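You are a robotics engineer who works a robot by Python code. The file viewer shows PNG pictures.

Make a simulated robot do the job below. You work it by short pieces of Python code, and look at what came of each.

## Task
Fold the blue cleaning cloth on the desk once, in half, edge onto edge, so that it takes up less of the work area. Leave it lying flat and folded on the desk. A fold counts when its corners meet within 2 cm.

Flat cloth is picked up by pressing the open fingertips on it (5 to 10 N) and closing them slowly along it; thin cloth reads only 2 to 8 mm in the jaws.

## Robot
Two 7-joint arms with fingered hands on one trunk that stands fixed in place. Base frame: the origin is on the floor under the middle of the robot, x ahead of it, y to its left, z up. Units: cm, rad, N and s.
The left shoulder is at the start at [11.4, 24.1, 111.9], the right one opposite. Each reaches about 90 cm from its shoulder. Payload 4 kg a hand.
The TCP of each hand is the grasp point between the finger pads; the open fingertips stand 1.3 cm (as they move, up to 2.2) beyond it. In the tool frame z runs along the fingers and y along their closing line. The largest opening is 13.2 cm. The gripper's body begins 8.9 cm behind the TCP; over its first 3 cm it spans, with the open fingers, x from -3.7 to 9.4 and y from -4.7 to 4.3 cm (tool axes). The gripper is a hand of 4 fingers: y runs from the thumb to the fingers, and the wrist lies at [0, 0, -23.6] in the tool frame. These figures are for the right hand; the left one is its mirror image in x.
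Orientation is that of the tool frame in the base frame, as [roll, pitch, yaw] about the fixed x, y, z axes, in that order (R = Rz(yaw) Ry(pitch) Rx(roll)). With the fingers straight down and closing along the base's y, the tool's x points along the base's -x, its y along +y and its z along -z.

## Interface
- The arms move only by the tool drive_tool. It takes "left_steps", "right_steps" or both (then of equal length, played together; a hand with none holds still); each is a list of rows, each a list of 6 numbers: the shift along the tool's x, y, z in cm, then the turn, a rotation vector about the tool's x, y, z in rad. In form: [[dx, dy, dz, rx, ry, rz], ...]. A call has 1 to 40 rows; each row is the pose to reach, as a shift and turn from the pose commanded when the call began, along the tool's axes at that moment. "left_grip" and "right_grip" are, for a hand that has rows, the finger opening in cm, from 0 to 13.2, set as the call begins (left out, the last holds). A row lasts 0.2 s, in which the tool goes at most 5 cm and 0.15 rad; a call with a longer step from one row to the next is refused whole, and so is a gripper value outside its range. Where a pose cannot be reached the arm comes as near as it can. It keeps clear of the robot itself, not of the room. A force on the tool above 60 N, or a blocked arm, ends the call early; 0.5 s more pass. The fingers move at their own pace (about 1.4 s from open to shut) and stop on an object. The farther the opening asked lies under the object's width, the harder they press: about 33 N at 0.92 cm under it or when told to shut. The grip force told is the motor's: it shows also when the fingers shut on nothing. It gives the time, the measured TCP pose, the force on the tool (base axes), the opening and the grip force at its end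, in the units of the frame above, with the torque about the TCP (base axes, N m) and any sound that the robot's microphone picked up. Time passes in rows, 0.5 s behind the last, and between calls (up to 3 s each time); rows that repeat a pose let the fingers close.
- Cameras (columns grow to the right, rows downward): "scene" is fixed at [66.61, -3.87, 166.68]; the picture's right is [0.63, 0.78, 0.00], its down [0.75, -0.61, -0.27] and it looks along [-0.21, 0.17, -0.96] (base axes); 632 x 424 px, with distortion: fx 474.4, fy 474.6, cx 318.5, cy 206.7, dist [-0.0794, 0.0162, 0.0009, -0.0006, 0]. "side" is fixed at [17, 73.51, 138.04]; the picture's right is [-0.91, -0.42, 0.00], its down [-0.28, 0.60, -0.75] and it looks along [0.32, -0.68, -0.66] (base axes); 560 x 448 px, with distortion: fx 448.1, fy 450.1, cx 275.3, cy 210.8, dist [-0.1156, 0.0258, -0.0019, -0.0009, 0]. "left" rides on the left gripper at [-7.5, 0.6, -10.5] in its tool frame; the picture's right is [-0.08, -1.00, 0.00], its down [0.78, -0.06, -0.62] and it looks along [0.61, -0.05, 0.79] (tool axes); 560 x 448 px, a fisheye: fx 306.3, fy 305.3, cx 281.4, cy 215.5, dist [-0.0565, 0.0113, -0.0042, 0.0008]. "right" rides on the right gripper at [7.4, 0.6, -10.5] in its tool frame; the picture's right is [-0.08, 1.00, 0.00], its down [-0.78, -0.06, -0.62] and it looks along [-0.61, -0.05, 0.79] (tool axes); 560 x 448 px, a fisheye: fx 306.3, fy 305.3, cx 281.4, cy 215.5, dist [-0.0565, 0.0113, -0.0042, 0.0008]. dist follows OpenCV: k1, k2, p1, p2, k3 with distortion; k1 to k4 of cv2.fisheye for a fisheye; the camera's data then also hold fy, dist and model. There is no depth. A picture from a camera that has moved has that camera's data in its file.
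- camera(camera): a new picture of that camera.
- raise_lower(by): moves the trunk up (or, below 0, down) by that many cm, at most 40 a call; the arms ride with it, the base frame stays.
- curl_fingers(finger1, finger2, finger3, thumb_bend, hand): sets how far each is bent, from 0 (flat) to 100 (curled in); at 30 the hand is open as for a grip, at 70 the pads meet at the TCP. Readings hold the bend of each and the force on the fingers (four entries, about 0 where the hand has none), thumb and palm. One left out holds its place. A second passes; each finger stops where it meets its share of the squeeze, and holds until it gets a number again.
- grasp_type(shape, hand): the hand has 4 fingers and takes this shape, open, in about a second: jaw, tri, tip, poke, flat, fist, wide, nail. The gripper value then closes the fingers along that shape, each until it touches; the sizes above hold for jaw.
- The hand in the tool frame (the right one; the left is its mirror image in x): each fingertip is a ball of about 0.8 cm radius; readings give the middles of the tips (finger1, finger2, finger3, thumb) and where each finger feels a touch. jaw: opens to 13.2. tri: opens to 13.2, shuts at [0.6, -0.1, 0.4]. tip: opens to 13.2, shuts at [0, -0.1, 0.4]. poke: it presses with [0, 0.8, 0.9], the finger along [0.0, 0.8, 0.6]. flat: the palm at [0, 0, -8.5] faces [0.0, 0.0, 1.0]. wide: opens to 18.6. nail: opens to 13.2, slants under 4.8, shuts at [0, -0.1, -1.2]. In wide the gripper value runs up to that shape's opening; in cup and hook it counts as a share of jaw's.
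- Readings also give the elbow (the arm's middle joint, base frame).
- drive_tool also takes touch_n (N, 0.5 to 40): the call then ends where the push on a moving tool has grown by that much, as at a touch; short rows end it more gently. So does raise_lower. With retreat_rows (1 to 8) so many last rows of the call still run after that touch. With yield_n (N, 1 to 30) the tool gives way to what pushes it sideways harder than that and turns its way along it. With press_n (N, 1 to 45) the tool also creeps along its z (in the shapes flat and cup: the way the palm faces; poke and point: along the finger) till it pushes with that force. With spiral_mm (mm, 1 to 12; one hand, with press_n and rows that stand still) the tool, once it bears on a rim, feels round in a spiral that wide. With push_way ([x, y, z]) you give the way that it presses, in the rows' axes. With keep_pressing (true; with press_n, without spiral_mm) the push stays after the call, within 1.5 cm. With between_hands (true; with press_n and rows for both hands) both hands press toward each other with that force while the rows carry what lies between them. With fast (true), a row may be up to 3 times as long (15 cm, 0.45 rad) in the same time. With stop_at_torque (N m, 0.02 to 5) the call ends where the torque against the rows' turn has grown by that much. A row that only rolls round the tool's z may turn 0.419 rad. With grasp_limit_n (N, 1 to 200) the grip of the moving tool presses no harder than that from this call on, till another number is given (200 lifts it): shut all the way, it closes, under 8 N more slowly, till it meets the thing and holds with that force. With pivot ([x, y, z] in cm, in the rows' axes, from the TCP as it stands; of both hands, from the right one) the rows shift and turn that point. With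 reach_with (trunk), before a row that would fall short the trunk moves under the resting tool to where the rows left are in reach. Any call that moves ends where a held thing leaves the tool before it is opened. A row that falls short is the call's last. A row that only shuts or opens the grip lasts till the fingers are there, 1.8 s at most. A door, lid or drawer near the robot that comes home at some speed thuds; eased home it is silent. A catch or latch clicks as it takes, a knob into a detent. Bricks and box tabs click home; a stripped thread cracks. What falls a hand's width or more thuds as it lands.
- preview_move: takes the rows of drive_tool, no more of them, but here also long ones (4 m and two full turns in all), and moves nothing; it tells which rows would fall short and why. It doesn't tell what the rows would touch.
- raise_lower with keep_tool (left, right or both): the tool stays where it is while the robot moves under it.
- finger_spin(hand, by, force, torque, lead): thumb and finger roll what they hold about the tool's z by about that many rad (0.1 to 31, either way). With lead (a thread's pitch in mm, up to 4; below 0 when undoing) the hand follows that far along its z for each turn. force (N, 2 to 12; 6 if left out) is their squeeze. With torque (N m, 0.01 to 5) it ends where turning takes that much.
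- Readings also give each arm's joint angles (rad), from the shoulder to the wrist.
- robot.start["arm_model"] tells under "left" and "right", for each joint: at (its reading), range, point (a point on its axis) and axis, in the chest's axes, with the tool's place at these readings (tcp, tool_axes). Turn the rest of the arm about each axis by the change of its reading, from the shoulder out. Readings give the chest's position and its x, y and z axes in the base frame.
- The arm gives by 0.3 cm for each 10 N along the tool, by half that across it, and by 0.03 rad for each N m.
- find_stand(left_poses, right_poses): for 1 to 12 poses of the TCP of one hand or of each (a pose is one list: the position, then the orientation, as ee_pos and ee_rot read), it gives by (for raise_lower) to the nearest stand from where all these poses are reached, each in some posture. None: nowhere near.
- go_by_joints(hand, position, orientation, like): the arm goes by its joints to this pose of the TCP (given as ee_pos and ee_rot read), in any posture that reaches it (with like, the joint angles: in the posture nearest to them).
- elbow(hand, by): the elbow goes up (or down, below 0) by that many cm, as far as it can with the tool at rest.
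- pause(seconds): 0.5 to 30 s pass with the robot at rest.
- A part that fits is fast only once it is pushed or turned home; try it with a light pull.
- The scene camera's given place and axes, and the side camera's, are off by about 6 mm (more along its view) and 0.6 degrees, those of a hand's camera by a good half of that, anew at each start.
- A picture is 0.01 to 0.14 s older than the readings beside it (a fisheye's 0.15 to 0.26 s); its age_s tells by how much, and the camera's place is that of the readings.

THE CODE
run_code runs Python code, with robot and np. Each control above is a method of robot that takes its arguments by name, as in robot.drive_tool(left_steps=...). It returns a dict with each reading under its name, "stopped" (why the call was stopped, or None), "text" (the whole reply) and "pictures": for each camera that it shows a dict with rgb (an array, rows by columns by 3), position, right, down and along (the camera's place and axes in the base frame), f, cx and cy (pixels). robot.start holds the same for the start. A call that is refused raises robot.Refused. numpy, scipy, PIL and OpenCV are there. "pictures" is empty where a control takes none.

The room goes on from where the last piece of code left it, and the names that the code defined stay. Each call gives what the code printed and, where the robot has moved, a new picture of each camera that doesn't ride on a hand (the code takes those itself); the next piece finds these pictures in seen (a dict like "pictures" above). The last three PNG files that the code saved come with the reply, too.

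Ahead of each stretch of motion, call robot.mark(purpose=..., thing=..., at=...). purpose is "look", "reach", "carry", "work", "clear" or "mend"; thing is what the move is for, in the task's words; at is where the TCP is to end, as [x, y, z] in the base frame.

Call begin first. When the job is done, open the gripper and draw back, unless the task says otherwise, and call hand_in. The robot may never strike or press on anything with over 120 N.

Request:
begin()

```text
The code runs in /workdir/runs/start0.
time_s: 0.0
left_ee_pos: [54.63, 32.64, 102.2]
left_ee_rot: [3.141, 0.0, 3.141]
left_force: [-0.4, 0.1, 0.2]
left_torque: [-0.03, 0.0, 0.0]
left_grip_width: 13.18
left_grasp_force: 0.1
left_shape: jaw
left_bend: [30.0, 30.0, 30.0, 30.0]
left_finger forces: [0.0, 0.0, 0.0, 0.0, 0.0, 0.0]
left_fingertips: [[-2.33, 7.39, 0.52], [0.04, 7.41, 0.52], [2.29, 7.41, 0.52], [-0.03, -7.6, 0.37]]
left_joint angles: [2.943, -0.07, -0.312, 1.78, 0.237, -0.962, 1.176]
left_elbow: [29.19, 22.42, 141.53]
right_ee_pos: [51.52, -15.89, 101.81]
right_ee_rot: [-3.141, 0.0, -3.14]
right_force: [0.9, -0.4, 0.7]
right_torque: [0.03, 0.0, 0.0]
right_grip_width: 13.18
right_grasp_force: 0.1
right_shape: jaw
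right_bend: [30.0, 30.0, 30.0, 30.0]
right_finger forces: [0.0, 0.1, 0.0, 0.0, 0.0, 0.0]
right_fingertips: [[2.26, 7.38, 0.5], [0.01, 7.49, 0.47], [-2.31, 7.38, 0.51], [-0.01, -7.52, 0.4]]
right_joint angles: [2.848, 0.398, 0.639, 1.911, 2.431, 1.084, 2.393]
right_elbow: [30.32, -35.33, 138.32]
trunk travel left (down, up): [-13.4, 21.7]
chest position: [9.51, -0.0, 112.36]
chest axes: [[0.9687, 0.0, -0.2483], [0.0, 1.0, 0.0], [0.2483, 0.0, 0.9687]]
at 0 s; pictures: scene, side
```

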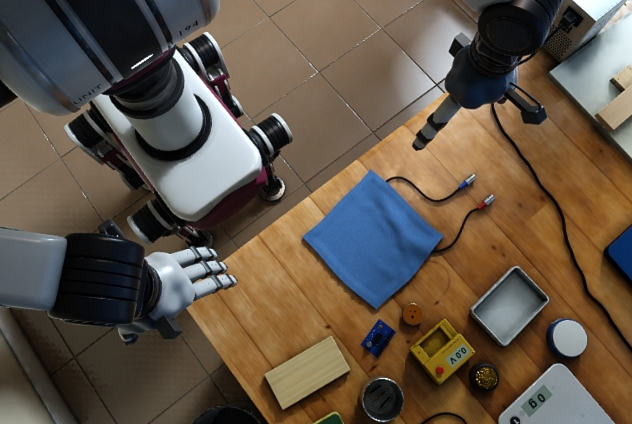

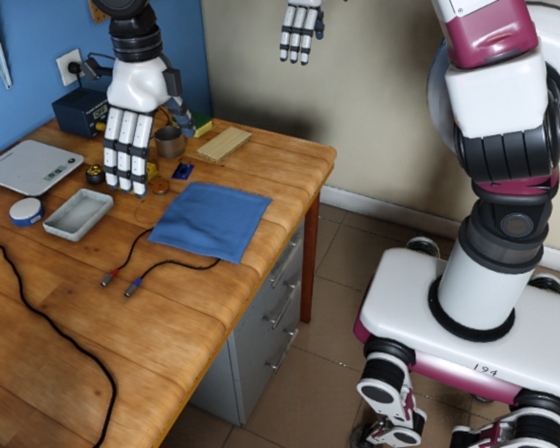

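```python
import cv2, numpy as np
from PIL import Image
st=robot.start
print(st.keys())
P=st['pictures']
for k,v in P.items():
    print(k,{a:b for a,b in v.items() if a!='rgb'})
def save(name,rgb,box=None,s=3):
    if box: rgb=rgb[box[1]:box[3],box[0]:box[2]]
    Image.fromarray(cv2.resize(np.ascontiguousarray(rgb),None,fx=s,fy=s,interpolation=cv2.INTER_CUBIC)).save(name)
save('a.png',P['scene']['rgb'],(280,140,520,340),5)
save('b.png',P['side']['rgb'],(80,150,320,320),5)
L=robot.camera(camera='left'); R=robot.camera(camera='right')
print(L['text'])
pl=L['pictures']['left']; pr=R['pictures']['right']
print({a:b for a,b in pl.items() if a!='rgb'})
Image.fromarray(np.hstack([pl['rgb'],pr['rgb']])).save('c.png')
print(st['arm_model'])
```

```text
dict_keys(['stopped', 'text', 'time_s', 'left_ee_pos', 'left_ee_rot', 'left_force', 'left_torque', 'left_grip_width', 'left_grasp_force', 'left_shape', 'left_bend', 'left_finger forces', 'left_fingertips', 'left_joint angles', 'left_elbow', 'right_ee_pos', 'right_ee_rot', 'right_force', 'right_torque', 'right_grip_width', 'right_grasp_force', 'right_shape', 'right_bend', 'right_finger forces', 'right_fingertips', 'right_joint angles', 'right_elbow', 'trunk travel left (down, up)', 'chest position', 'chest axes', 'pictures', 'arm_model'])
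scene {'position': array([ 66.61,  -3.87, 166.68]), 'right': array([0.6279, 0.7783, 0.    ]), 'down': array([ 0.75  , -0.6051, -0.2672]), 'along': array([-0.208 ,  0.1678, -0.9636]), 'f': 474.4, 'cx': 318.5, 'cy': 206.7, 'fy': 474.6, 'dist': array([-0.0794,  0.0162,  0.0009, -0.0006,  0.    ]), 'model': 'radial', 'age_s': 0.089}
right {'position': array([ 44.05, -15.24, 112.32]), 'right': array([7.830e-02, 9.969e-01, 7.000e-04]), 'down': array([ 0.7848, -0.062 ,  0.6167]), 'along': array([ 0.6148, -0.0477, -0.7873]), 'f': 306.3, 'cx': 281.4, 'cy': 215.5, 'fy': 305.3, 'dist': array([-0.0565,  0.0113, -0.0042,  0.0008]), 'model': 'fisheye', 'age_s': 0.202}
left {'position': array([ 62.27,  33.23, 112.57]), 'right': array([ 7.72e-02, -9.97e-01, -7.00e-04]), 'down': array([-0.784 , -0.0611,  0.6177]), 'along': array([-0.6159, -0.0471, -0.7865]), 'f': 306.3, 'cx': 281.4, 'cy': 215.5, 'fy': 305.3, 'dist': array([-0.0565,  0.0113, -0.0042,  0.0008]), 'model': 'fisheye', 'age_s': 0.214}
side {'position': array([ 17.  ,  73.51, 138.04]), 'right': array([-0.906 , -0.4233,  0.    ]), 'down': array([-0.2781,  0.5953, -0.7538]), 'along': array([ 0.3191, -0.683 , -0.6571]), 'f': 448.1, 'cx': 275.3, 'cy': 210.8, 'fy': 450.1, 'dist': array([-0.1156,  0.0258, -0.0019, -0.0009,  0.    ]), 'model': 'radial', 'age_s': 0.109}
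taken
{'position': array([ 62.27,  33.23, 112.57]), 'right': array([ 7.72e-02, -9.97e-01, -7.00e-04]), 'down': array([-0.784 , -0.0611,  0.6177]), 'along': array([-0.6159, -0.0471, -0.7865]), 'f': 306.3, 'cx': 281.4, 'cy': 215.5, 'fy': 305.3, 'dist': array([-0.0565,  0.0113, -0.0042,  0.0008]), 'model': 'fisheye', 'age_s': 0.214}
{'left': {'at': [2.94332, -0.06946, -0.31311, 1.78006, 0.23789, -0.96203, 1.1767], 'range': [[-1.15192, 2.96706], [-0.40143, 2.56563], [-2.56563, 2.56563], [0.03491, 2.51327], [-2.86234, 2.86234], [-2.00713, 2.00713], [-3.00197, 3.00197]], 'point': [[2.0, 17.02, 0.0], [2.0, 24.12, 0.0], [4.02, 23.4, 10.07], [11.59, 22.67, 33.06], [21.65, 25.85, 32.16], [40.51, 32.64, 24.28], [41.88, 32.64, 18.95]], 'axis': [[0.0, -1.0, 0.0], [-0.9804, 0.0, 0.1969], [-0.1964, 0.0694, -0.9781], [-0.289, 0.9491, 0.1254], [-0.8757, -0.315, 0.3659], [0.372, -0.9233, 0.0954], [-0.2483, 0.0, 0.9687]], 'slides': [False, False, False, False, False, False, False], 'tcp': [46.38, 32.64, 1.38], 'tool_axes': [[-0.9687, 0.0, -0.2483], [0.0, 1.0, 0.0], [0.2483, 0.0, -0.9687]]}, 'right': {'at': [2.84768, 0.39881, 0.63862, 1.91096, 2.43159, 1.08298, 2.39354], 'range': [[-1.15192, 2.96706], [-0.40143, 2.56563], [-2.56563, 2.56563], [0.03491, 2.51327], [-2.86234, 2.86234], [-2.00713, 2.00713], [-3.00197, 3.00197]], 'point': [[2.0, -17.02, 0.0], [2.0, -24.12, 0.0], [4.75, -28.12, 9.08], [13.71, -35.77, 30.24], [22.4, -29.77, 29.67], [37.45, -15.82, 23.1], [38.82, -15.82, 17.77]], 'axis': [[0.0, -1.0, 0.0], [0.9571, 0.0, -0.2897], [0.267, -0.3883, 0.882], [-0.4802, 0.7399, 0.4711], [0.6986, 0.6474, -0.3048], [-0.7099, 0.6803, -0.1823], [0.2485, -0.0002, -0.9686]], 'slides': [False, False, False, False, False, False, False], 'tcp': [43.32, -15.82, 0.21], 'tool_axes': [[-0.9686, 0.0001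, -0.2485], [0.0002, 1.0, -0.0002], [0.2485, -0.0002, -0.9686]]}}
at 0 s; pictures: a.png, b.png, c.png
```

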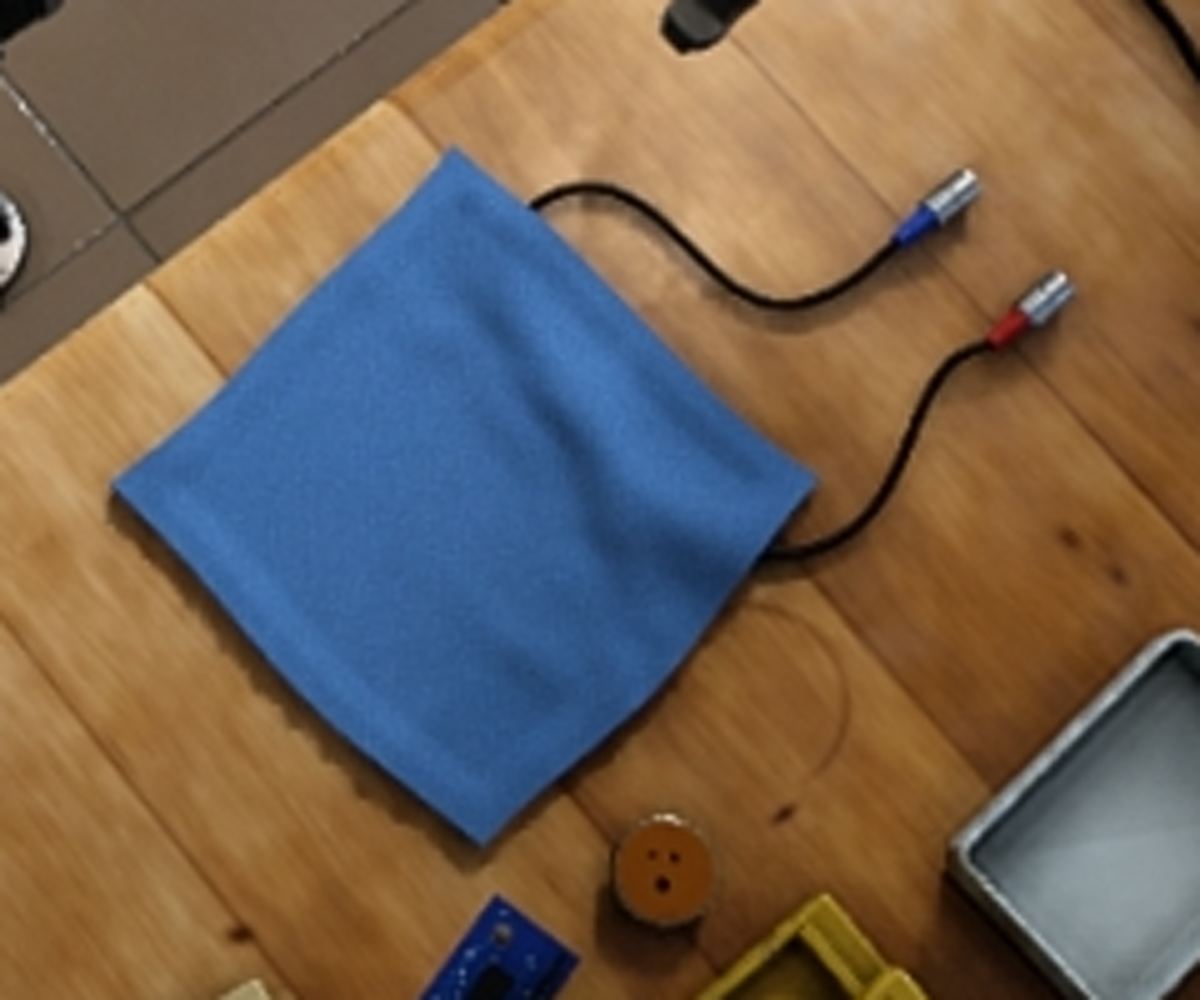

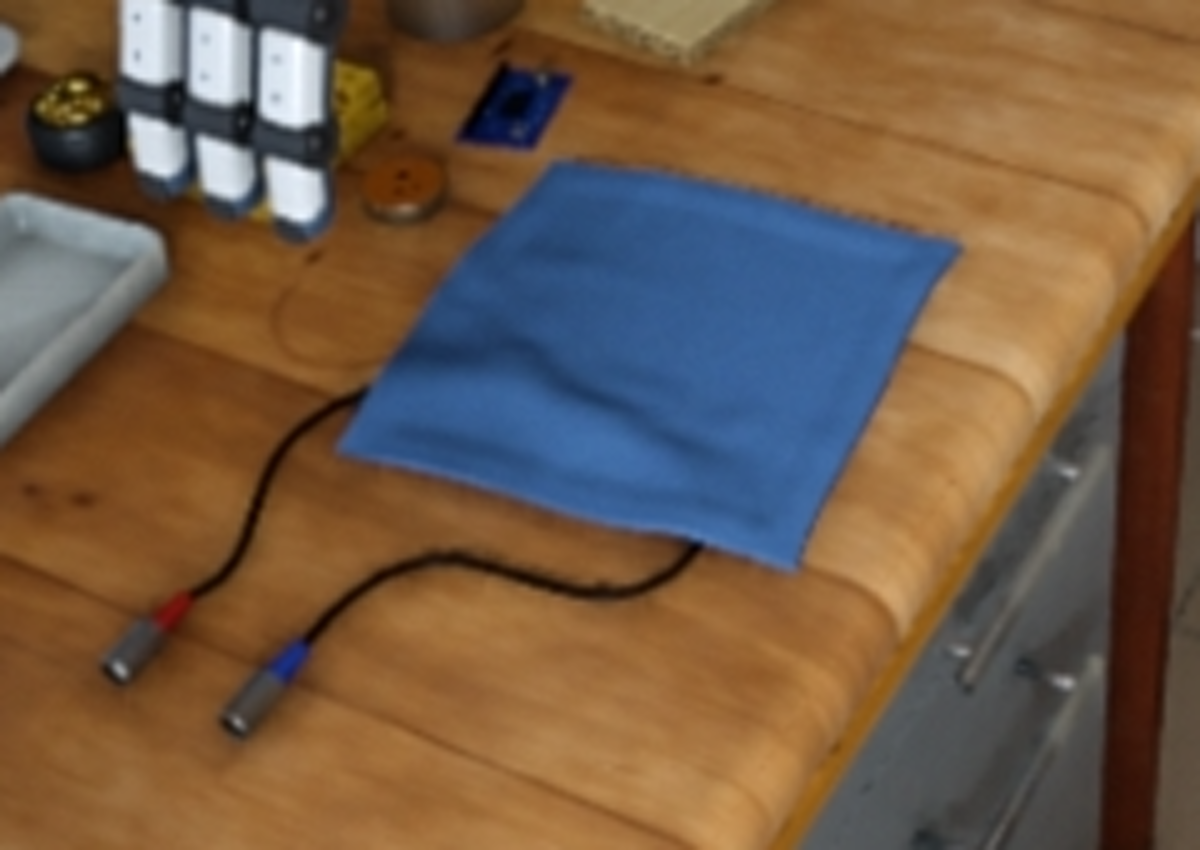

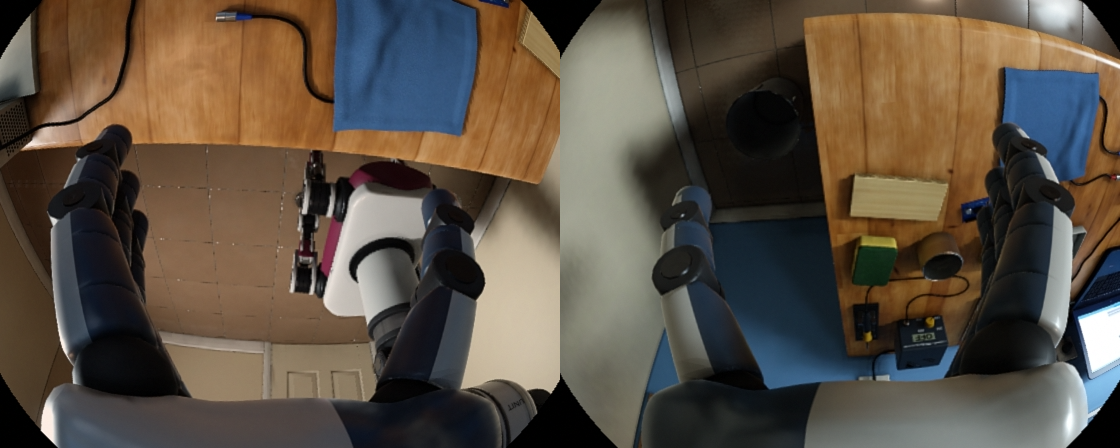

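```python
def ray(c,uv):
    K=np.array([[c['f'],0,c['cx']],[0,c['fy'],c['cy']],[0,0,1.]])
    p=np.array([[uv]],float)
    if c['model']=='fisheye': n=cv2.fisheye.undistortPoints(p,K,np.array(c['dist'],float))[0,0]
    else: n=cv2.undistortPointsIter(p,K,np.array(c['dist'],float),None,None,(3,50,1e-9))[0,0]
    d=n[0]*c['right']+n[1]*c['down']+c['along']
    return np.array(c['position'],float),d/np.linalg.norm(d)
def proj(c,X):
    X=np.atleast_2d(np.array(X,float))-c['position']
    Y=np.stack([X@c['right'],X@c['down'],X@c['along']],1)
    K=np.array([[c['f'],0,c['cx']],[0,c['fy'],c['cy']],[0,0,1.]])
    if c['model']=='fisheye': return cv2.fisheye.projectPoints(Y[:,None],np.zeros(3),np.zeros(3),K,np.array(c['dist'],float))[0][:,0]
    return cv2.projectPoints(Y,np.zeros(3),np.zeros(3),K,np.array(c['dist'],float))[0][:,0]
def tri(obs):
    A=np.zeros((3,3));b=np.zeros(3);rs=[ray(c,u) for c,u in obs]
    for o,d in rs:
        M=np.eye(3)-np.outer(d,d);A+=M;b+=M@o
    X=np.linalg.solve(A,b)
    return X,[round(float(np.linalg.norm(np.cross(X-o,d))),2) for o,d in rs]
def onz(c,uv,z):
    o,d=ray(c,uv);return o+d*(z-o[2])/d[2]
sc=P['scene'];sd=P['side']
A=lambda x,y:(280+(x+.5)/5-.5,140+(y+.5)/5-.5)
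B=lambda x,y:(80+(x+.5)/5-.5,150+(y+.5)/5-.5)
pts={'NL':(A(453,146),B(797,570)),'NR':(A(110,487),B(962,243)),'FR':(A(483,846),B(555,162)),'FL':(A(819,481),B(338,451)),
'blue':(A(975,180),B(235,728)),'red':(A(1068,282),B(115,675)),'knot':(A(783,813),B(314,257)),'knot2':(A(1069,538),B(83,497)),'knot3':(A(238,934),B(712,79)),'can':(A(663,868),B(402,182)),'cabin':(A(533,207),B(698,545)),'cabout':(A(765,553),B(365,393))}
for k,(a,b) in pts.items():
    X,e=tri([(sc,a),(sd,b)]);print(k,X.round(2),e)
save('a.png',pl['rgb'],(200,0,560,200),4)
save('b.png',pr['rgb'],(360,0,560,260),4)
```

```text
NL [47.23 25.17 75.63] [0.13, 0.13]
NR [49.65  5.49 75.89] [0.07, 0.07]
FR [69.27  7.85 75.63] [0.11, 0.11]
FL [66.92 27.36 75.52] [0.14, 0.14]
blue [61.63 40.62 75.96] [0.35, 0.35]
red [67.19 40.6  75.9 ] [0.33, 0.33]
knot [75.64 17.65 75.14] [0.08, 0.08]
knot2 [74.91 33.66 75.2 ] [0.17, 0.17]
knot3 [66.09 -1.28 75.34] [0.05, 0.05]
can [74.24 12.56 76.18] [0.0, 0.0]
cabin [51.21 25.86 75.84] [0.23, 0.23]
cabout [67.87 23.93 75.38] [0.09, 0.09]
at 0 s; pictures: a.png, b.png
```

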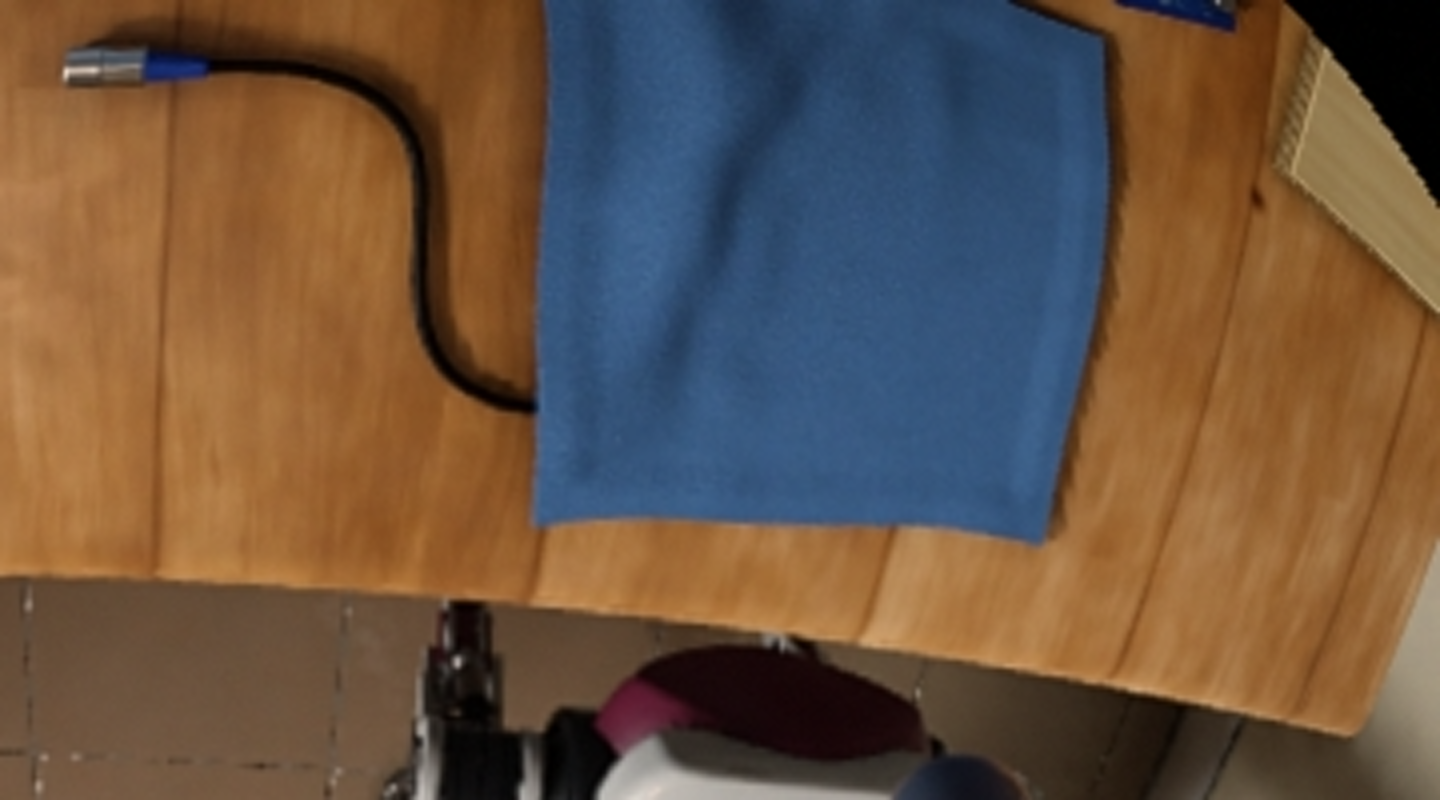

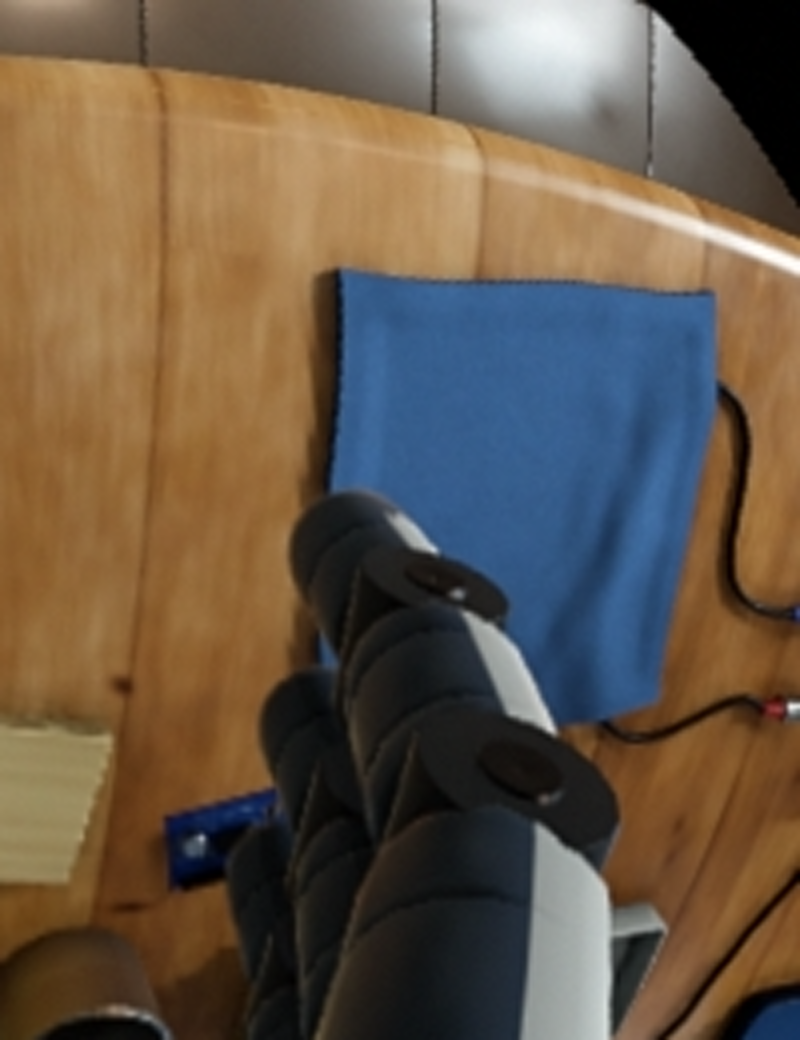

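```python
def ortho(c,z=75.6,x0=42,x1=78,y0=-2,y1=34,s=25,grid=True,enh=False):
    xs=np.arange(x1,x0,-1/s);ys=np.arange(y1,y0,-1/s)
    X,Y=np.meshgrid(xs,ys,indexing='ij')
    uv=proj(c,np.stack([X.ravel(),Y.ravel(),np.full(X.size,z)],1)).reshape(X.shape+(2,)).astype(np.float32)
    im=cv2.remap(np.ascontiguousarray(c['rgb']),uv[...,0],uv[...,1],cv2.INTER_CUBIC)
    if enh:
        g=cv2.GaussianBlur(im[...,2].astype(np.float32),(0,0),4)
        m=im[...,2].astype(int)>im[...,0].astype(int)+30
        lo,hi=np.percentile(g[m],[1,99.5]);g=np.clip((g-lo)/(hi-lo),0,1)*255
        im=np.where(m[...,None],g[...,None],im).astype(np.uint8)
    im=np.ascontiguousarray(im)
    if grid:
        for x in range(int(np.ceil(x0/5)*5),int(x1),5):
            for y in range(int(np.ceil(y0/5)*5),int(y1),5):
                cv2.drawMarker(im,(int((y1-y)*s),int((x1-x)*s)),(255,255,0),cv2.MARKER_CROSS,8,1)
            cv2.putText(im,str(x),(0,int((x1-x)*s)),0,.5,(255,255,255),1)
        for y in range(int(np.ceil(y0/5)*5),int(y1),5): cv2.putText(im,str(y),(int((y1-y)*s),14),0,.5,(255,255,255),1)
    return im
Image.fromarray(np.hstack([ortho(sc,enh=True,s=22),ortho(sd,enh=True,s=22)])).save('a.png')
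Image.fromarray(np.hstack([ortho(pl,enh=True,s=22),ortho(pr,enh=True,s=22)])).save('b.png')
Image.fromarray(ortho(sc,z=75.3,x0=35,x1=100,y0=-20,y1=55,s=13)).save('c.png')
```

```text
at 0 s; pictures: a.png, b.png, c.png
```

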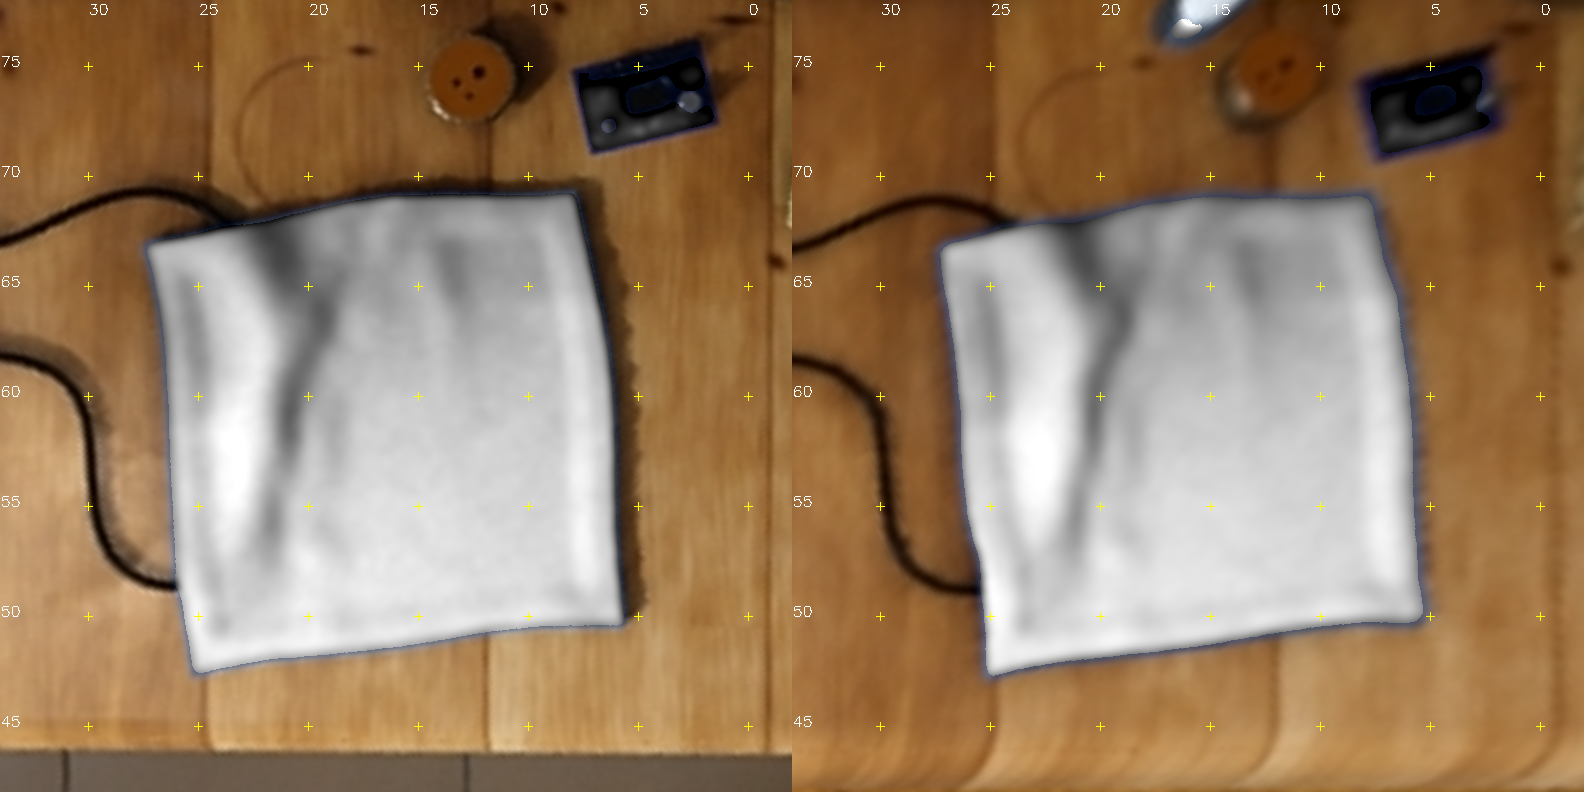

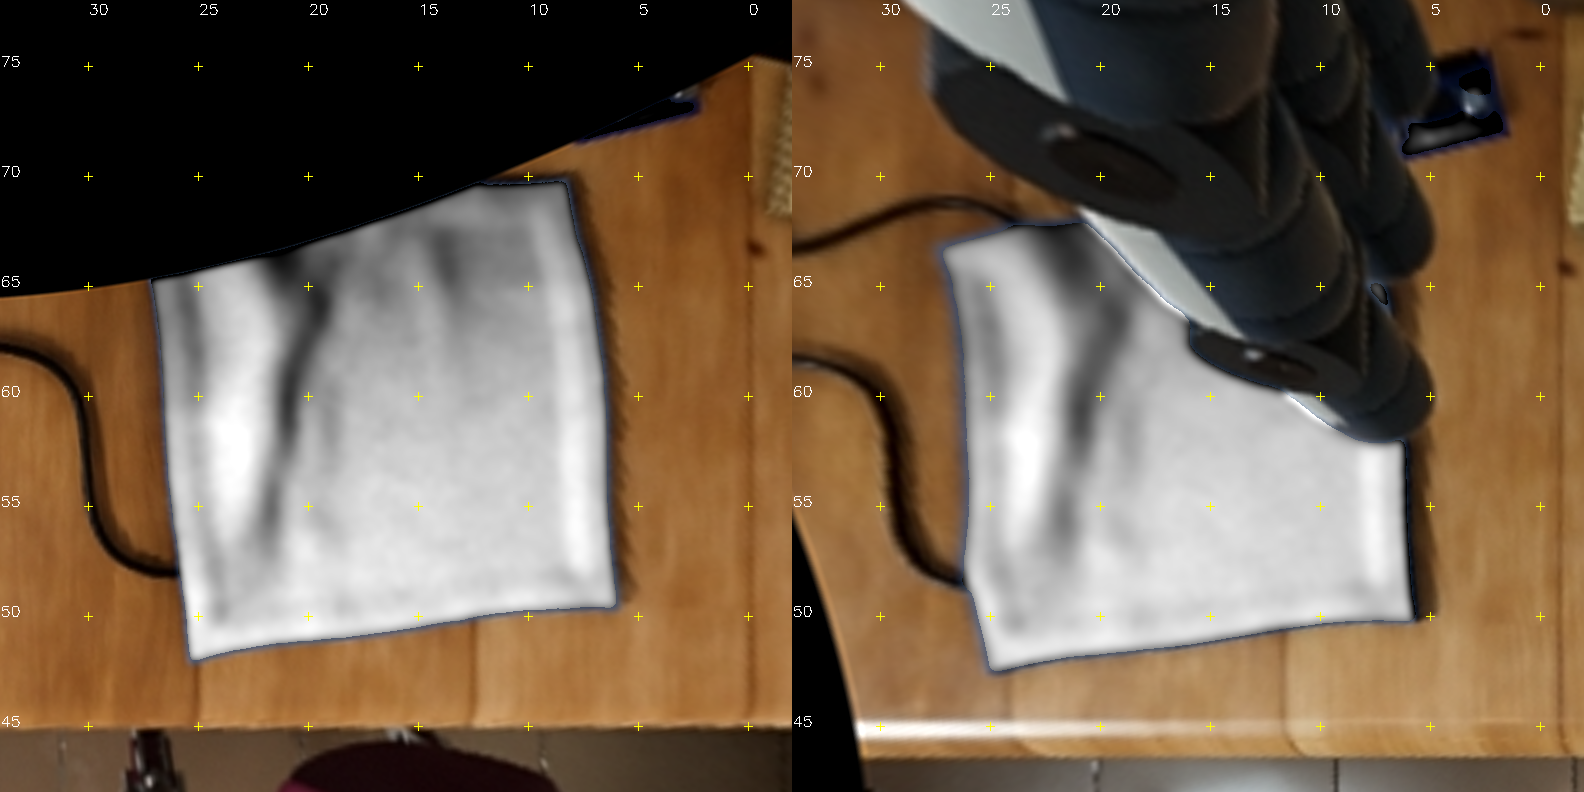

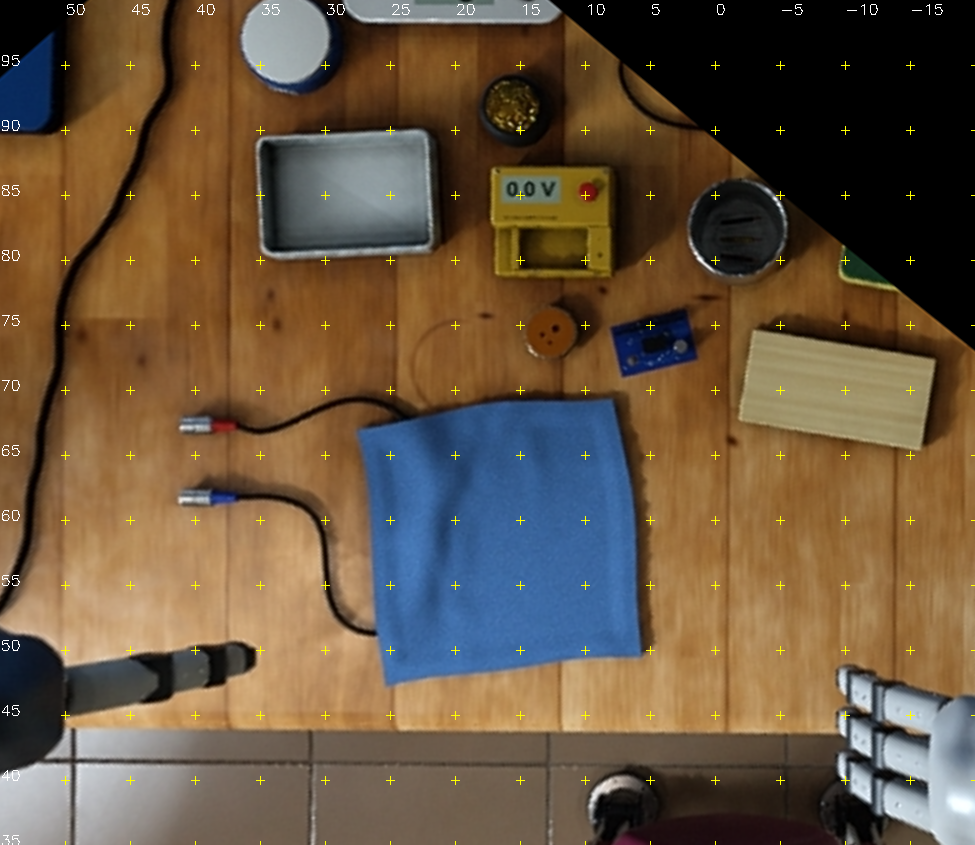

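```python
from scipy.spatial.transform import Rotation as Ro, Slerp
NL=np.array([47.3,25.2]);NR=np.array([49.65,5.55]);FR=np.array([69.25,7.85]);FL=np.array([66.9,27.45])
u=((FL-NL)+(FR-NR));u/=np.linalg.norm(u);v=np.array([u[1],-u[0]])
U=np.r_[u,0];V=np.r_[v,0];Z=np.array([0,0,1.])
print(u,v,np.degrees(np.arctan2(u[1],u[0])))
R0=Ro.from_matrix(np.stack([-U,-V,-Z],1))
def ori(lean_u=0,lean_v=0):
    # lean_u: wrist toward +u ; lean_v: wrist toward +v (deg)
    a=Ro.from_rotvec(np.cross(Z,U)*np.radians(lean_u)); b=Ro.from_rotvec(np.cross(Z,V)*np.radians(lean_v))
    return b*a*R0
cmd={h:(np.array(st[h+'_ee_pos'],float),Ro.from_euler('xyz',st[h+'_ee_rot'])) for h in('left','right')}
def rows(h,poses,base=None):
    p0,r0=base or cmd[h]
    return [[*map(float,r0.inv().apply(p-p0)),*map(float,(r0.inv()*r).as_rotvec())] for p,r in poses]
pinR=np.r_[NL+2.0*u+2.1*v,82.];pinL=np.r_[FL-4.2*u+2.1*v,82.]
print(pinR,pinL)
for lu_r,lu_l in[(-12,0),(-12,6)]:
  seq={}
  for h,p,lu in(('right',pinR,lu_r),('left',pinL,lu_l)):
    seq[h]=[(p,ori(lu)),(p-5*Z,ori(lu)),(p+7.5*V+2*Z,ori(lu,15)),(p+15*V-4.5*Z,ori(lu,35)),(p+19*V+12*Z,ori(lu,15))]
  r=robot.preview_move(left_steps=rows('left',seq['left']),right_steps=rows('right',seq['right']))
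  print(r['text'])
```

```text
[0.99333102 0.11529735] [ 0.11529735 -0.99333102] 6.6207760823149755
[49.52878648 23.34459955 82.        ] [62.97013414 24.87975598 82.        ]
left hand would fall short: row 3 (row 3: the arm would meet the robot's body; short by 6.3 cm and 0.157 rad; another posture of the arm reaches the last pose; with reach_with the robot looks for a place from which the rows are in reach)
right hand would fall short: row 1, 2, 3, 4 (row 1: the arm would meet the robot's body; short by 12.0 cm and 0.07 rad; another posture of the arm reaches the last pose; with reach_with the robot looks for a place from which the rows are in reach)
left fingertips at the last pose, as now bent (base frame): [[66.7, 13.5, 95.4], [64.4, 13.2, 95.4], [62.1, 13.0, 95.4], [66.1, -1.2, 91.7]]
right fingertips at the last pose, as now bent (base frame): [[48.7, 11.7, 95.0], [51.0, 11.8, 95.5], [53.2, 11.9, 95.9], [52.6, -2.5, 91.7]]
left hand would fall short: row 3 (row 3: the arm would meet the robot's body; short by 4.6 cm and 0.122 rad; another posture of the arm reaches the last pose; with reach_with the robot looks for a place from which the rows are in reach)
right hand would fall short: row 1, 2, 3, 4 (row 1: the arm would meet the robot's body; short by 12.0 cm and 0.07 rad; another posture of the arm reaches the last pose; with reach_with the robot looks for a place from which the rows are in reach)
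left fingertips at the last pose, as now bent (base frame): [[66.6, 13.6, 95.2], [64.4, 13.2, 95.4], [62.1, 12.9, 95.7], [66.1, -1.2, 91.7]]
right fingertips at the last pose, as now bent (base frame): [[48.7, 11.7, 95.0], [51.0, 11.8, 95.5], [53.2, 11.9, 95.9], [52.6, -2.5, 91.7]]
at 0 s; pictures: scene, side
```

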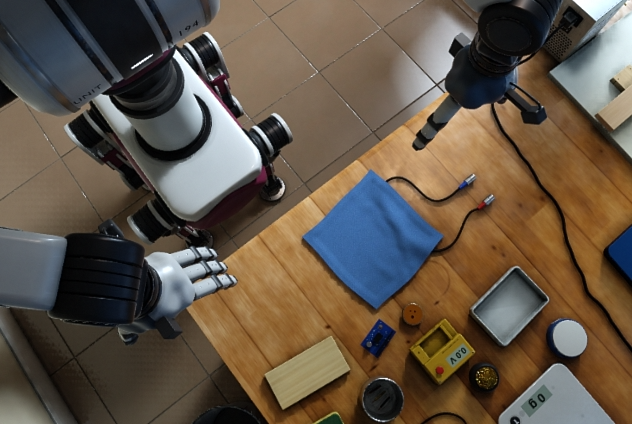

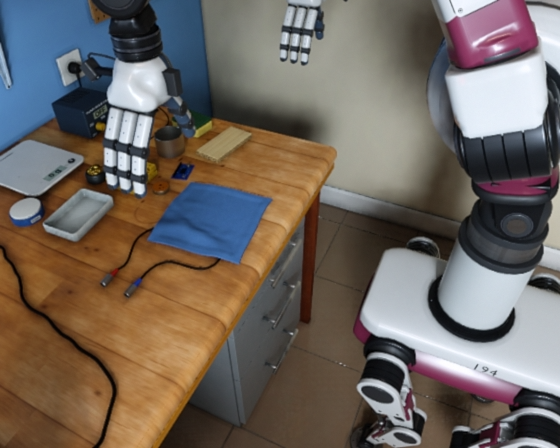

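```python
def short(r): return '\n'.join(l[:230] for l in r['text'].split('\n') if 'fingertips' not in l)
def seqf(p,lu,lv0=0,lv1=35):
    return [(p,ori(lu,lv0)),(p-5*Z,ori(lu,lv0)),(p+7.5*V+2*Z,ori(lu,(lv0+lv1)/2)),(p+15*V-4.5*Z,ori(lu,lv1)),(p+19*V+12*Z,ori(lu,15))]
for lu in(0,-12,-25):
    r=robot.preview_move(right_steps=rows('right',seqf(pinR,lu)));print('R',lu,short(r))
for lu in(0,10,20):
    r=robot.preview_move(left_steps=rows('left',seqf(pinL,lu)));print('L',lu,short(r))
for lr,ll in[(-20,10),(-25,15),(-10,15),(0,20),(-30,20)]:
    r=robot.preview_move(left_steps=rows('left',seqf(pinL,ll)),right_steps=rows('right',seqf(pinR,lr)));print('both',lr,ll,short(r))
print({k:v for k,v in r.items() if k!='text'})
```

```text
R 0 right hand would fall short: row 1, 2, 3 (row 1: the arm would meet the robot's body; short by 6.1 cm and 0.017 rad; another posture of the arm reaches the last pose; with reach_with the robot looks for a place from which the rows
R -12 right hand would fall short: row 1, 2, 3, 4 (row 1: the arm would meet the robot's body; short by 12.0 cm and 0.07 rad; another posture of the arm reaches the last pose; with reach_with the robot looks for a place from which the r
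R -25 right hand would fall short: row 1, 2, 3, 4, 5 (row 1: the arm would meet the robot's body; short by 18.0 cm and 0.192 rad; another posture of the arm reaches the last pose; with reach_with the robot looks for a place from which t
L 0 left hand would fall short: row 3 (row 3: the arm would meet the robot's body; short by 6.8 cm and 0.209 rad; another posture of the arm reaches the last pose; with reach_with the robot looks for a place from which the rows are in
L 10 left hand would fall short: row 3, 4 (row 3: the arm would meet the robot's body; short by 5.3 cm and 0.157 rad; another posture of the arm reaches the last pose; with reach_with the robot looks for a place from which the rows are
L 20 left hand would fall short: row 3, 4, 5 (row 3: the arm would meet the robot's body; short by 2.0 cm and 0.052 rad; the last pose is in reach with the trunk moved by -10.0 cm; with reach_with the robot looks for a place from which
both -20 10 left hand would fall short: row 3, 4 (row 3: the arm would meet the robot's body; short by 4.3 cm and 0.122 rad; another posture of the arm reaches the last pose; with reach_with the robot looks for a place from which the rows are
right hand would fall short: row 1, 2, 3, 4 (row 1: the arm would meet the robot's body; short by 17.0 cm and 0.14 rad; another posture of the arm reaches the last pose; with reach_with the robot looks for a place from which the r
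both -25 15 left hand would fall short: row 3, 4, 5 (row 3: the arm would meet the robot's body; short by 3.0 cm and 0.087 rad; another posture of the arm reaches the last pose; with reach_with the robot looks for a place from which the rows 
right hand would fall short: row 1, 2, 3, 4, 5 (row 1: the arm would meet the robot's body; short by 18.0 cm and 0.192 rad; another posture of the arm reaches the last pose; with reach_with the robot looks for a place from which t
both -10 15 left hand would fall short: row 3, 4, 5 (row 3: the arm would meet the robot's body; short by 3.0 cm and 0.087 rad; another posture of the arm reaches the last pose; with reach_with the robot looks for a place from which the rows 
right hand would fall short: row 1, 2, 3 (row 1: the arm would meet the robot's body; short by 11.0 cm and 0.052 rad; another posture of the arm reaches the last pose; with reach_with the robot looks for a place from which the row
both 0 20 left hand would fall short: row 3, 4, 5 (row 3: the arm would meet the robot's body; short by 0.6 cm and 0.017 rad; the last pose is in reach with the trunk moved by -10.0 cm; with reach_with the robot looks for a place from which
right hand would fall short: row 1, 2 (row 1: the arm would meet the robot's body; short by 6.1 cm and 0.017 rad; another posture of the arm reaches the last pose; with reach_with the robot looks for a place from which the rows ar
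both -30 20 left hand would fall short: row 3, 4, 5 (row 3: the arm would meet the robot's body; short by 2.0 cm and 0.052 rad; the last pose is in reach with the trunk moved by -10.0 cm; with reach_with the robot looks for a place from which
right hand would fall short: row 1, 2, 3, 4, 5 (row 1: the arm would meet the robot's body; short by 19.6 cm and 0.227 rad; another posture of the arm reaches the last pose; with reach_with the robot looks for a place from which t
{'stopped': None, 'left hand would fall short': "row 3, 4, 5 (row 3: the arm would meet the robot's body; short by 2.0 cm and 0.052 rad; the last pose is in reach with the trunk moved by -10.0 cm; with reach_with the robot looks for a place from which the rows are in reach)", 'right hand would fall short': "row 1, 2, 3, 4, 5 (row 1: the arm would meet the robot's body; short by 19.6 cm and 0.227 rad; another posture of the arm reaches the last pose; with reach_with the robot looks for a place from which the rows are in reach)", 'left fingertips at the last pose, as now bent (base frame)': [[66.4, 13.7, 94.7], [64.3, 13.2, 95.5], [62.1, 12.8, 96.2], [66.0, -1.2, 91.7]], 'right fingertips at the last pose, as now bent (base frame)': [[49.1, 11.9, 94.4], [51.1, 11.8, 95.5], [53.1, 11.7, 96.6], [52.7, -2.5, 91.7]], 'pictures': {}}
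at 0 s; pictures: scene, side
```

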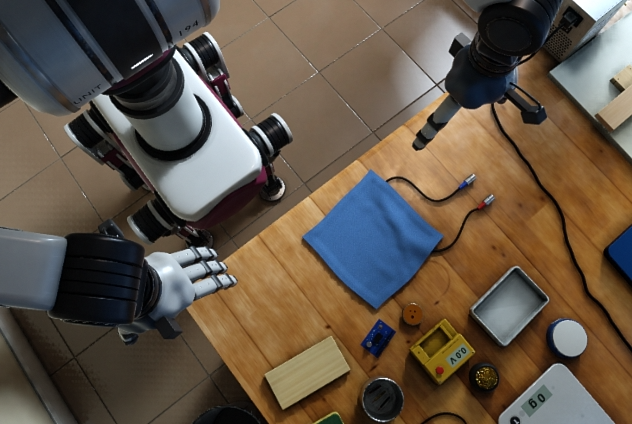

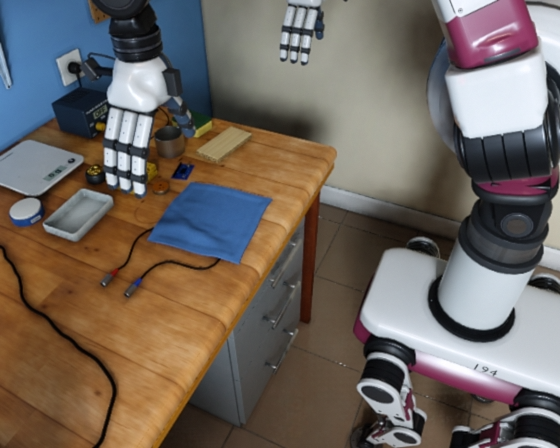

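```python
from scipy.optimize import least_squares
AM=st['arm_model']
def chest(r): return np.array(r['chest position'],float),np.array(r['chest axes'],float).T
def fk(h,q,ch):
    m=AM[h];R=np.eye(3);t=np.zeros(3);pts=[]
    for i in range(7):
        p=np.array(m['point'][i]);a=np.array(m['axis'][i]);a=a/np.linalg.norm(a)
        pts.append(R@p+t)
        Ri=Ro.from_rotvec(a*(q[i]-m['at'][i])).as_matrix()
        t=R@(p-Ri@p)+t;R=R@Ri
    tcp=R@np.array(m['tcp'])+t;Rt=R@np.array(m['tool_axes']).T
    c,C=ch
    return c+C@tcp,C@Rt,np.array([c+C@p for p in pts])
ch=chest(st)
for h in('left','right'):
    p,Rm,pts=fk(h,st[h+'_joint angles'],ch);print(p.round(2),Rm.round(2).tolist(),pts.round(1).tolist())
def ik(h,p,r,q0,ch,elb=None):
    lo,hi=np.array(AM[h]['range']).T
    def f(q):
        a,Rm,pts=fk(h,q,ch)
        e=[*(a-p),*(20*(Ro.from_matrix(Rm)*r.inv()).as_rotvec()),*(0.02*(q-q0))]
        if elb is not None: e.append(0.3*(pts[3,2]-elb))
        return e
    s=least_squares(f,np.clip(q0,lo+1e-3,hi-1e-3),bounds=(lo,hi));return s.x,np.linalg.norm(s.fun[:6])
for h,p,lu in(('right',pinR,-10),('left',pinL,5)):
  for nm,(pp,rr) in zip('ac',[seqf(p,lu)[1],seqf(p,lu)[3]]):
    q=np.array(st[h+'_joint angles'])
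    for e in range(135,95,-5):
        q,err=ik(h,pp,rr,q,ch,e);print(h,nm,e,q.round(2),round(err,2),fk(h,q,ch)[2][3].round(0))
def pose(p,r): return [*map(float,p),*map(float,r.as_euler('xyz'))]
for lr,ll,lv in[(-10,5,35),(0,10,35),(-10,5,20),(-10,5,0)]:
    print(lr,ll,lv,robot.find_stand(left_poses=[pose(*x) for x in seqf(pinL,ll,0,lv)],right_poses=[pose(*x) for x in seqf(pinR,lr,0,lv)])['text'])
```

```text
[ 54.78  32.6  102.17] [[-1.0, 0.0, -0.0], [0.0, 1.0, 0.0], [0.0, 0.0, -1.0]] [[11.4, 17.0, 111.9], [11.4, 24.1, 111.9], [15.9, 23.4, 121.1], [29.0, 22.6, 141.5], [38.5, 25.8, 138.1], [54.8, 32.6, 125.8], [54.8, 32.6, 120.3]]
[ 51.52 -15.82 101.82] [[-1.0, -0.0, 0.0], [-0.0, 1.0, -0.0], [-0.0, -0.0, -1.0]] [[11.4, -17.0, 111.9], [11.4, -24.1, 111.9], [16.4, -28.1, 120.0], [30.3, -35.7, 138.3], [38.6, -29.7, 135.6], [51.5, -15.8, 125.5], [51.5, -15.8, 119.9]]
right a 135 [ 2.1  -0.4   0.95  1.33  1.91  0.83  3.  ] 3.56 [ 41.  -8. 119.]
right a 130 [ 2.05 -0.4   0.98  1.29  1.87  0.89  3.  ] 3.04 [ 42.  -8. 117.]
right a 125 [ 2.   -0.4   1.02  1.25  1.81  0.96  3.  ] 2.5 [ 42.  -8. 116.]
right a 120 [ 1.93 -0.4   1.08  1.21  1.73  1.04  3.  ] 1.93 [ 42.  -8. 114.]
right a 115 [ 1.85 -0.4   1.16  1.16  1.62  1.14  3.  ] 1.32 [ 42.  -8. 112.]
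right a 110 [ 1.74 -0.4   1.28  1.12  1.46  1.27  3.  ] 0.7 [ 42.  -8. 109.]
right a 105 [ 1.6  -0.39  1.44  1.11  1.23  1.42  3.  ] 0.12 [ 41.  -8. 105.]
right a 100 [ 1.42 -0.38  1.66  1.12  0.95  1.58  2.93] 0.0 [ 40.  -8. 100.]
right c 135 [ 2.38 -0.26  0.38  1.9   2.07 -0.35  3.  ] 1.04 [ 41. -14. 127.]
right c 130 [ 2.35 -0.22  0.4   1.89  2.03 -0.31  3.  ] 0.6 [ 42. -16. 126.]
right c 125 [ 2.3  -0.13  0.46  1.86  1.95 -0.22  3.  ] 0.01 [ 43. -18. 125.]
right c 120 [ 2.19  0.05  0.62  1.85  2.86 -0.06  1.93] 0.3 [ 44. -24. 122.]
right c 115 [ 2.15  0.09  0.64  1.84  2.86 -0.05  1.88] 0.96 [ 45. -25. 121.]
right c 110 [ 2.11  0.13  0.67  1.82  2.86 -0.03  1.83] 1.64 [ 45. -27. 119.]
right c 105 [ 2.06  0.17  0.7   1.81  2.86 -0.02  1.78] 2.35 [ 45. -28. 118.]
right c 100 [ 2.02  0.21  0.73  1.8   2.86 -0.01  1.72] 3.08 [ 45. -29. 116.]
left a 135 [ 2.32  0.02 -0.01  1.46  0.01 -0.66  1.66] 1.06 [ 43.  25. 125.]
left a 130 [ 2.3   0.02 -0.01  1.42  0.01 -0.69  1.66] 0.59 [ 43.  25. 125.]
left a 125 [ 2.28  0.02 -0.01  1.39  0.01 -0.72  1.66] 0.09 [ 44.  25. 124.]
left a 120 [ 2.16  0.42  0.57  1.38 -0.89 -0.92  2.21] 0.0 [ 43.  37. 120.]
left a 115 [ 1.99  0.58  0.94  1.38 -1.24 -1.13  2.35] 0.0 [ 41.  41. 115.]
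left a 110 [ 1.79  0.66  1.29  1.38 -1.47 -1.32  2.39] 0.0 [ 40.  43. 110.]
left a 105 [ 1.57  0.68  1.64  1.38 -1.68 -1.51  2.39] 0.0 [ 39.  43. 105.]
left a 100 [ 1.36  0.64  1.99  1.38 -1.89 -1.69  2.35] 0.0 [ 38.  42. 100.]
left c 135 [ 2.13 -0.4   0.17  1.03 -0.53 -1.19  2.42] 2.98 [ 42.  10. 118.]
left c 130 [ 2.09 -0.4   0.17  0.97 -0.54 -1.23  2.42] 2.45 [ 43.  10. 117.]
left c 125 [ 2.05 -0.4   0.17  0.9  -0.55 -1.29  2.41] 1.88 [ 43.  10. 116.]
left c 120 [ 2.   -0.4   0.17  0.82 -0.56 -1.34  2.4 ] 1.28 [ 43.  10. 115.]
left c 115 [ 1.94 -0.4   0.17  0.72 -0.58 -1.42  2.38] 0.63 [ 43.  10. 113.]
left c 110 [ 1.85 -0.32  0.44  0.6  -0.89 -1.56  2.42] 0.0 [ 44.  12. 110.]
left c 105 [ 1.64 -0.16  1.33  0.6  -1.81 -1.84  2.48] 0.0 [ 44.  16. 105.]
left c 100 [ 1.44 -0.17  1.97  0.6  -2.52 -2.01  2.36] 0.07 [ 43.  15. 101.]
-10 5 35 by: None
0 10 35 by: None
-10 5 20 by: None
-10 5 0 by: None
at 0 s; pictures: scene, side
```

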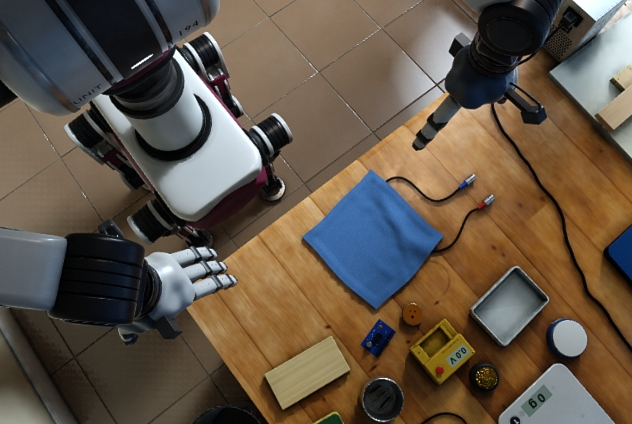

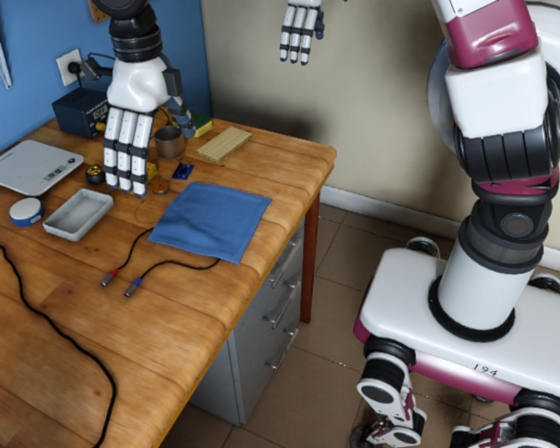

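```python
def fs(l=None,r=None):
    kw={}
    if l: kw['left_poses']=[pose(*x) for x in l]
    if r: kw['right_poses']=[pose(*x) for x in r]
    return robot.find_stand(**kw)['text'].replace('by: ','')
print('right at near-left pinch')
for lu in(10,0,-10,-20):
    print(lu,[(lv,fs(r=[(pinR-5*Z,ori(lu,lv))])) for lv in(-10,0,15,30)])
print('right at near-right end')
for lu in(0,-10,-20):
    print(lu,[(lv,fs(r=[(pinR-4.5*Z+15*V,ori(lu,lv))])) for lv in(0,15,30)])
print('left at far-left pinch')
for lu in(-10,0,10):
    print(lu,[(lv,fs(l=[(pinL-5*Z,ori(lu,lv))])) for lv in(-20,0,15)])
print('left at far-right end')
for lu in(-10,0,10):
    print(lu,[(lv,fs(l=[(pinL-4.5*Z+15*V,ori(lu,lv))])) for lv in(-15,0,15,30)])
```

```text
right at near-left pinch
10 [(-10, 'None'), (0, 'None'), (15, 'None'), (30, '-10.0')]
0 [(-10, 'None'), (0, 'None'), (15, 'None'), (30, '-10.0')]
-10 [(-10, 'None'), (0, 'None'), (15, 'None'), (30, '-10.0')]
-20 [(-10, 'None'), (0, 'None'), (15, 'None'), (30, 'None')]
right at near-right end
0 [(0, '-10.0'), (15, '0.0'), (30, '0.0')]
-10 [(0, '-10.0'), (15, '-10.0'), (30, '0.0')]
-20 [(0, '0.0'), (15, '0.0'), (30, '0.0')]
left at far-left pinch
-10 [(-20, '0.0'), (0, '0.0'), (15, '0.0')]
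0 [(-20, '0.0'), (0, '0.0'), (15, '-10.0')]
10 [(-20, '-10.0'), (0, '-10.0'), (15, '-10.0')]
left at far-right end
-10 [(-15, '0.0'), (0, '0.0'), (15, '-10.0'), (30, '-10.0')]
0 [(-15, '-10.0'), (0, '-10.0'), (15, '-10.0'), (30, '-10.0')]
10 [(-15, '-10.0'), (0, '-10.0'), (15, '-10.0'), (30, '-10.0')]
at 0 s; pictures: scene, side
```

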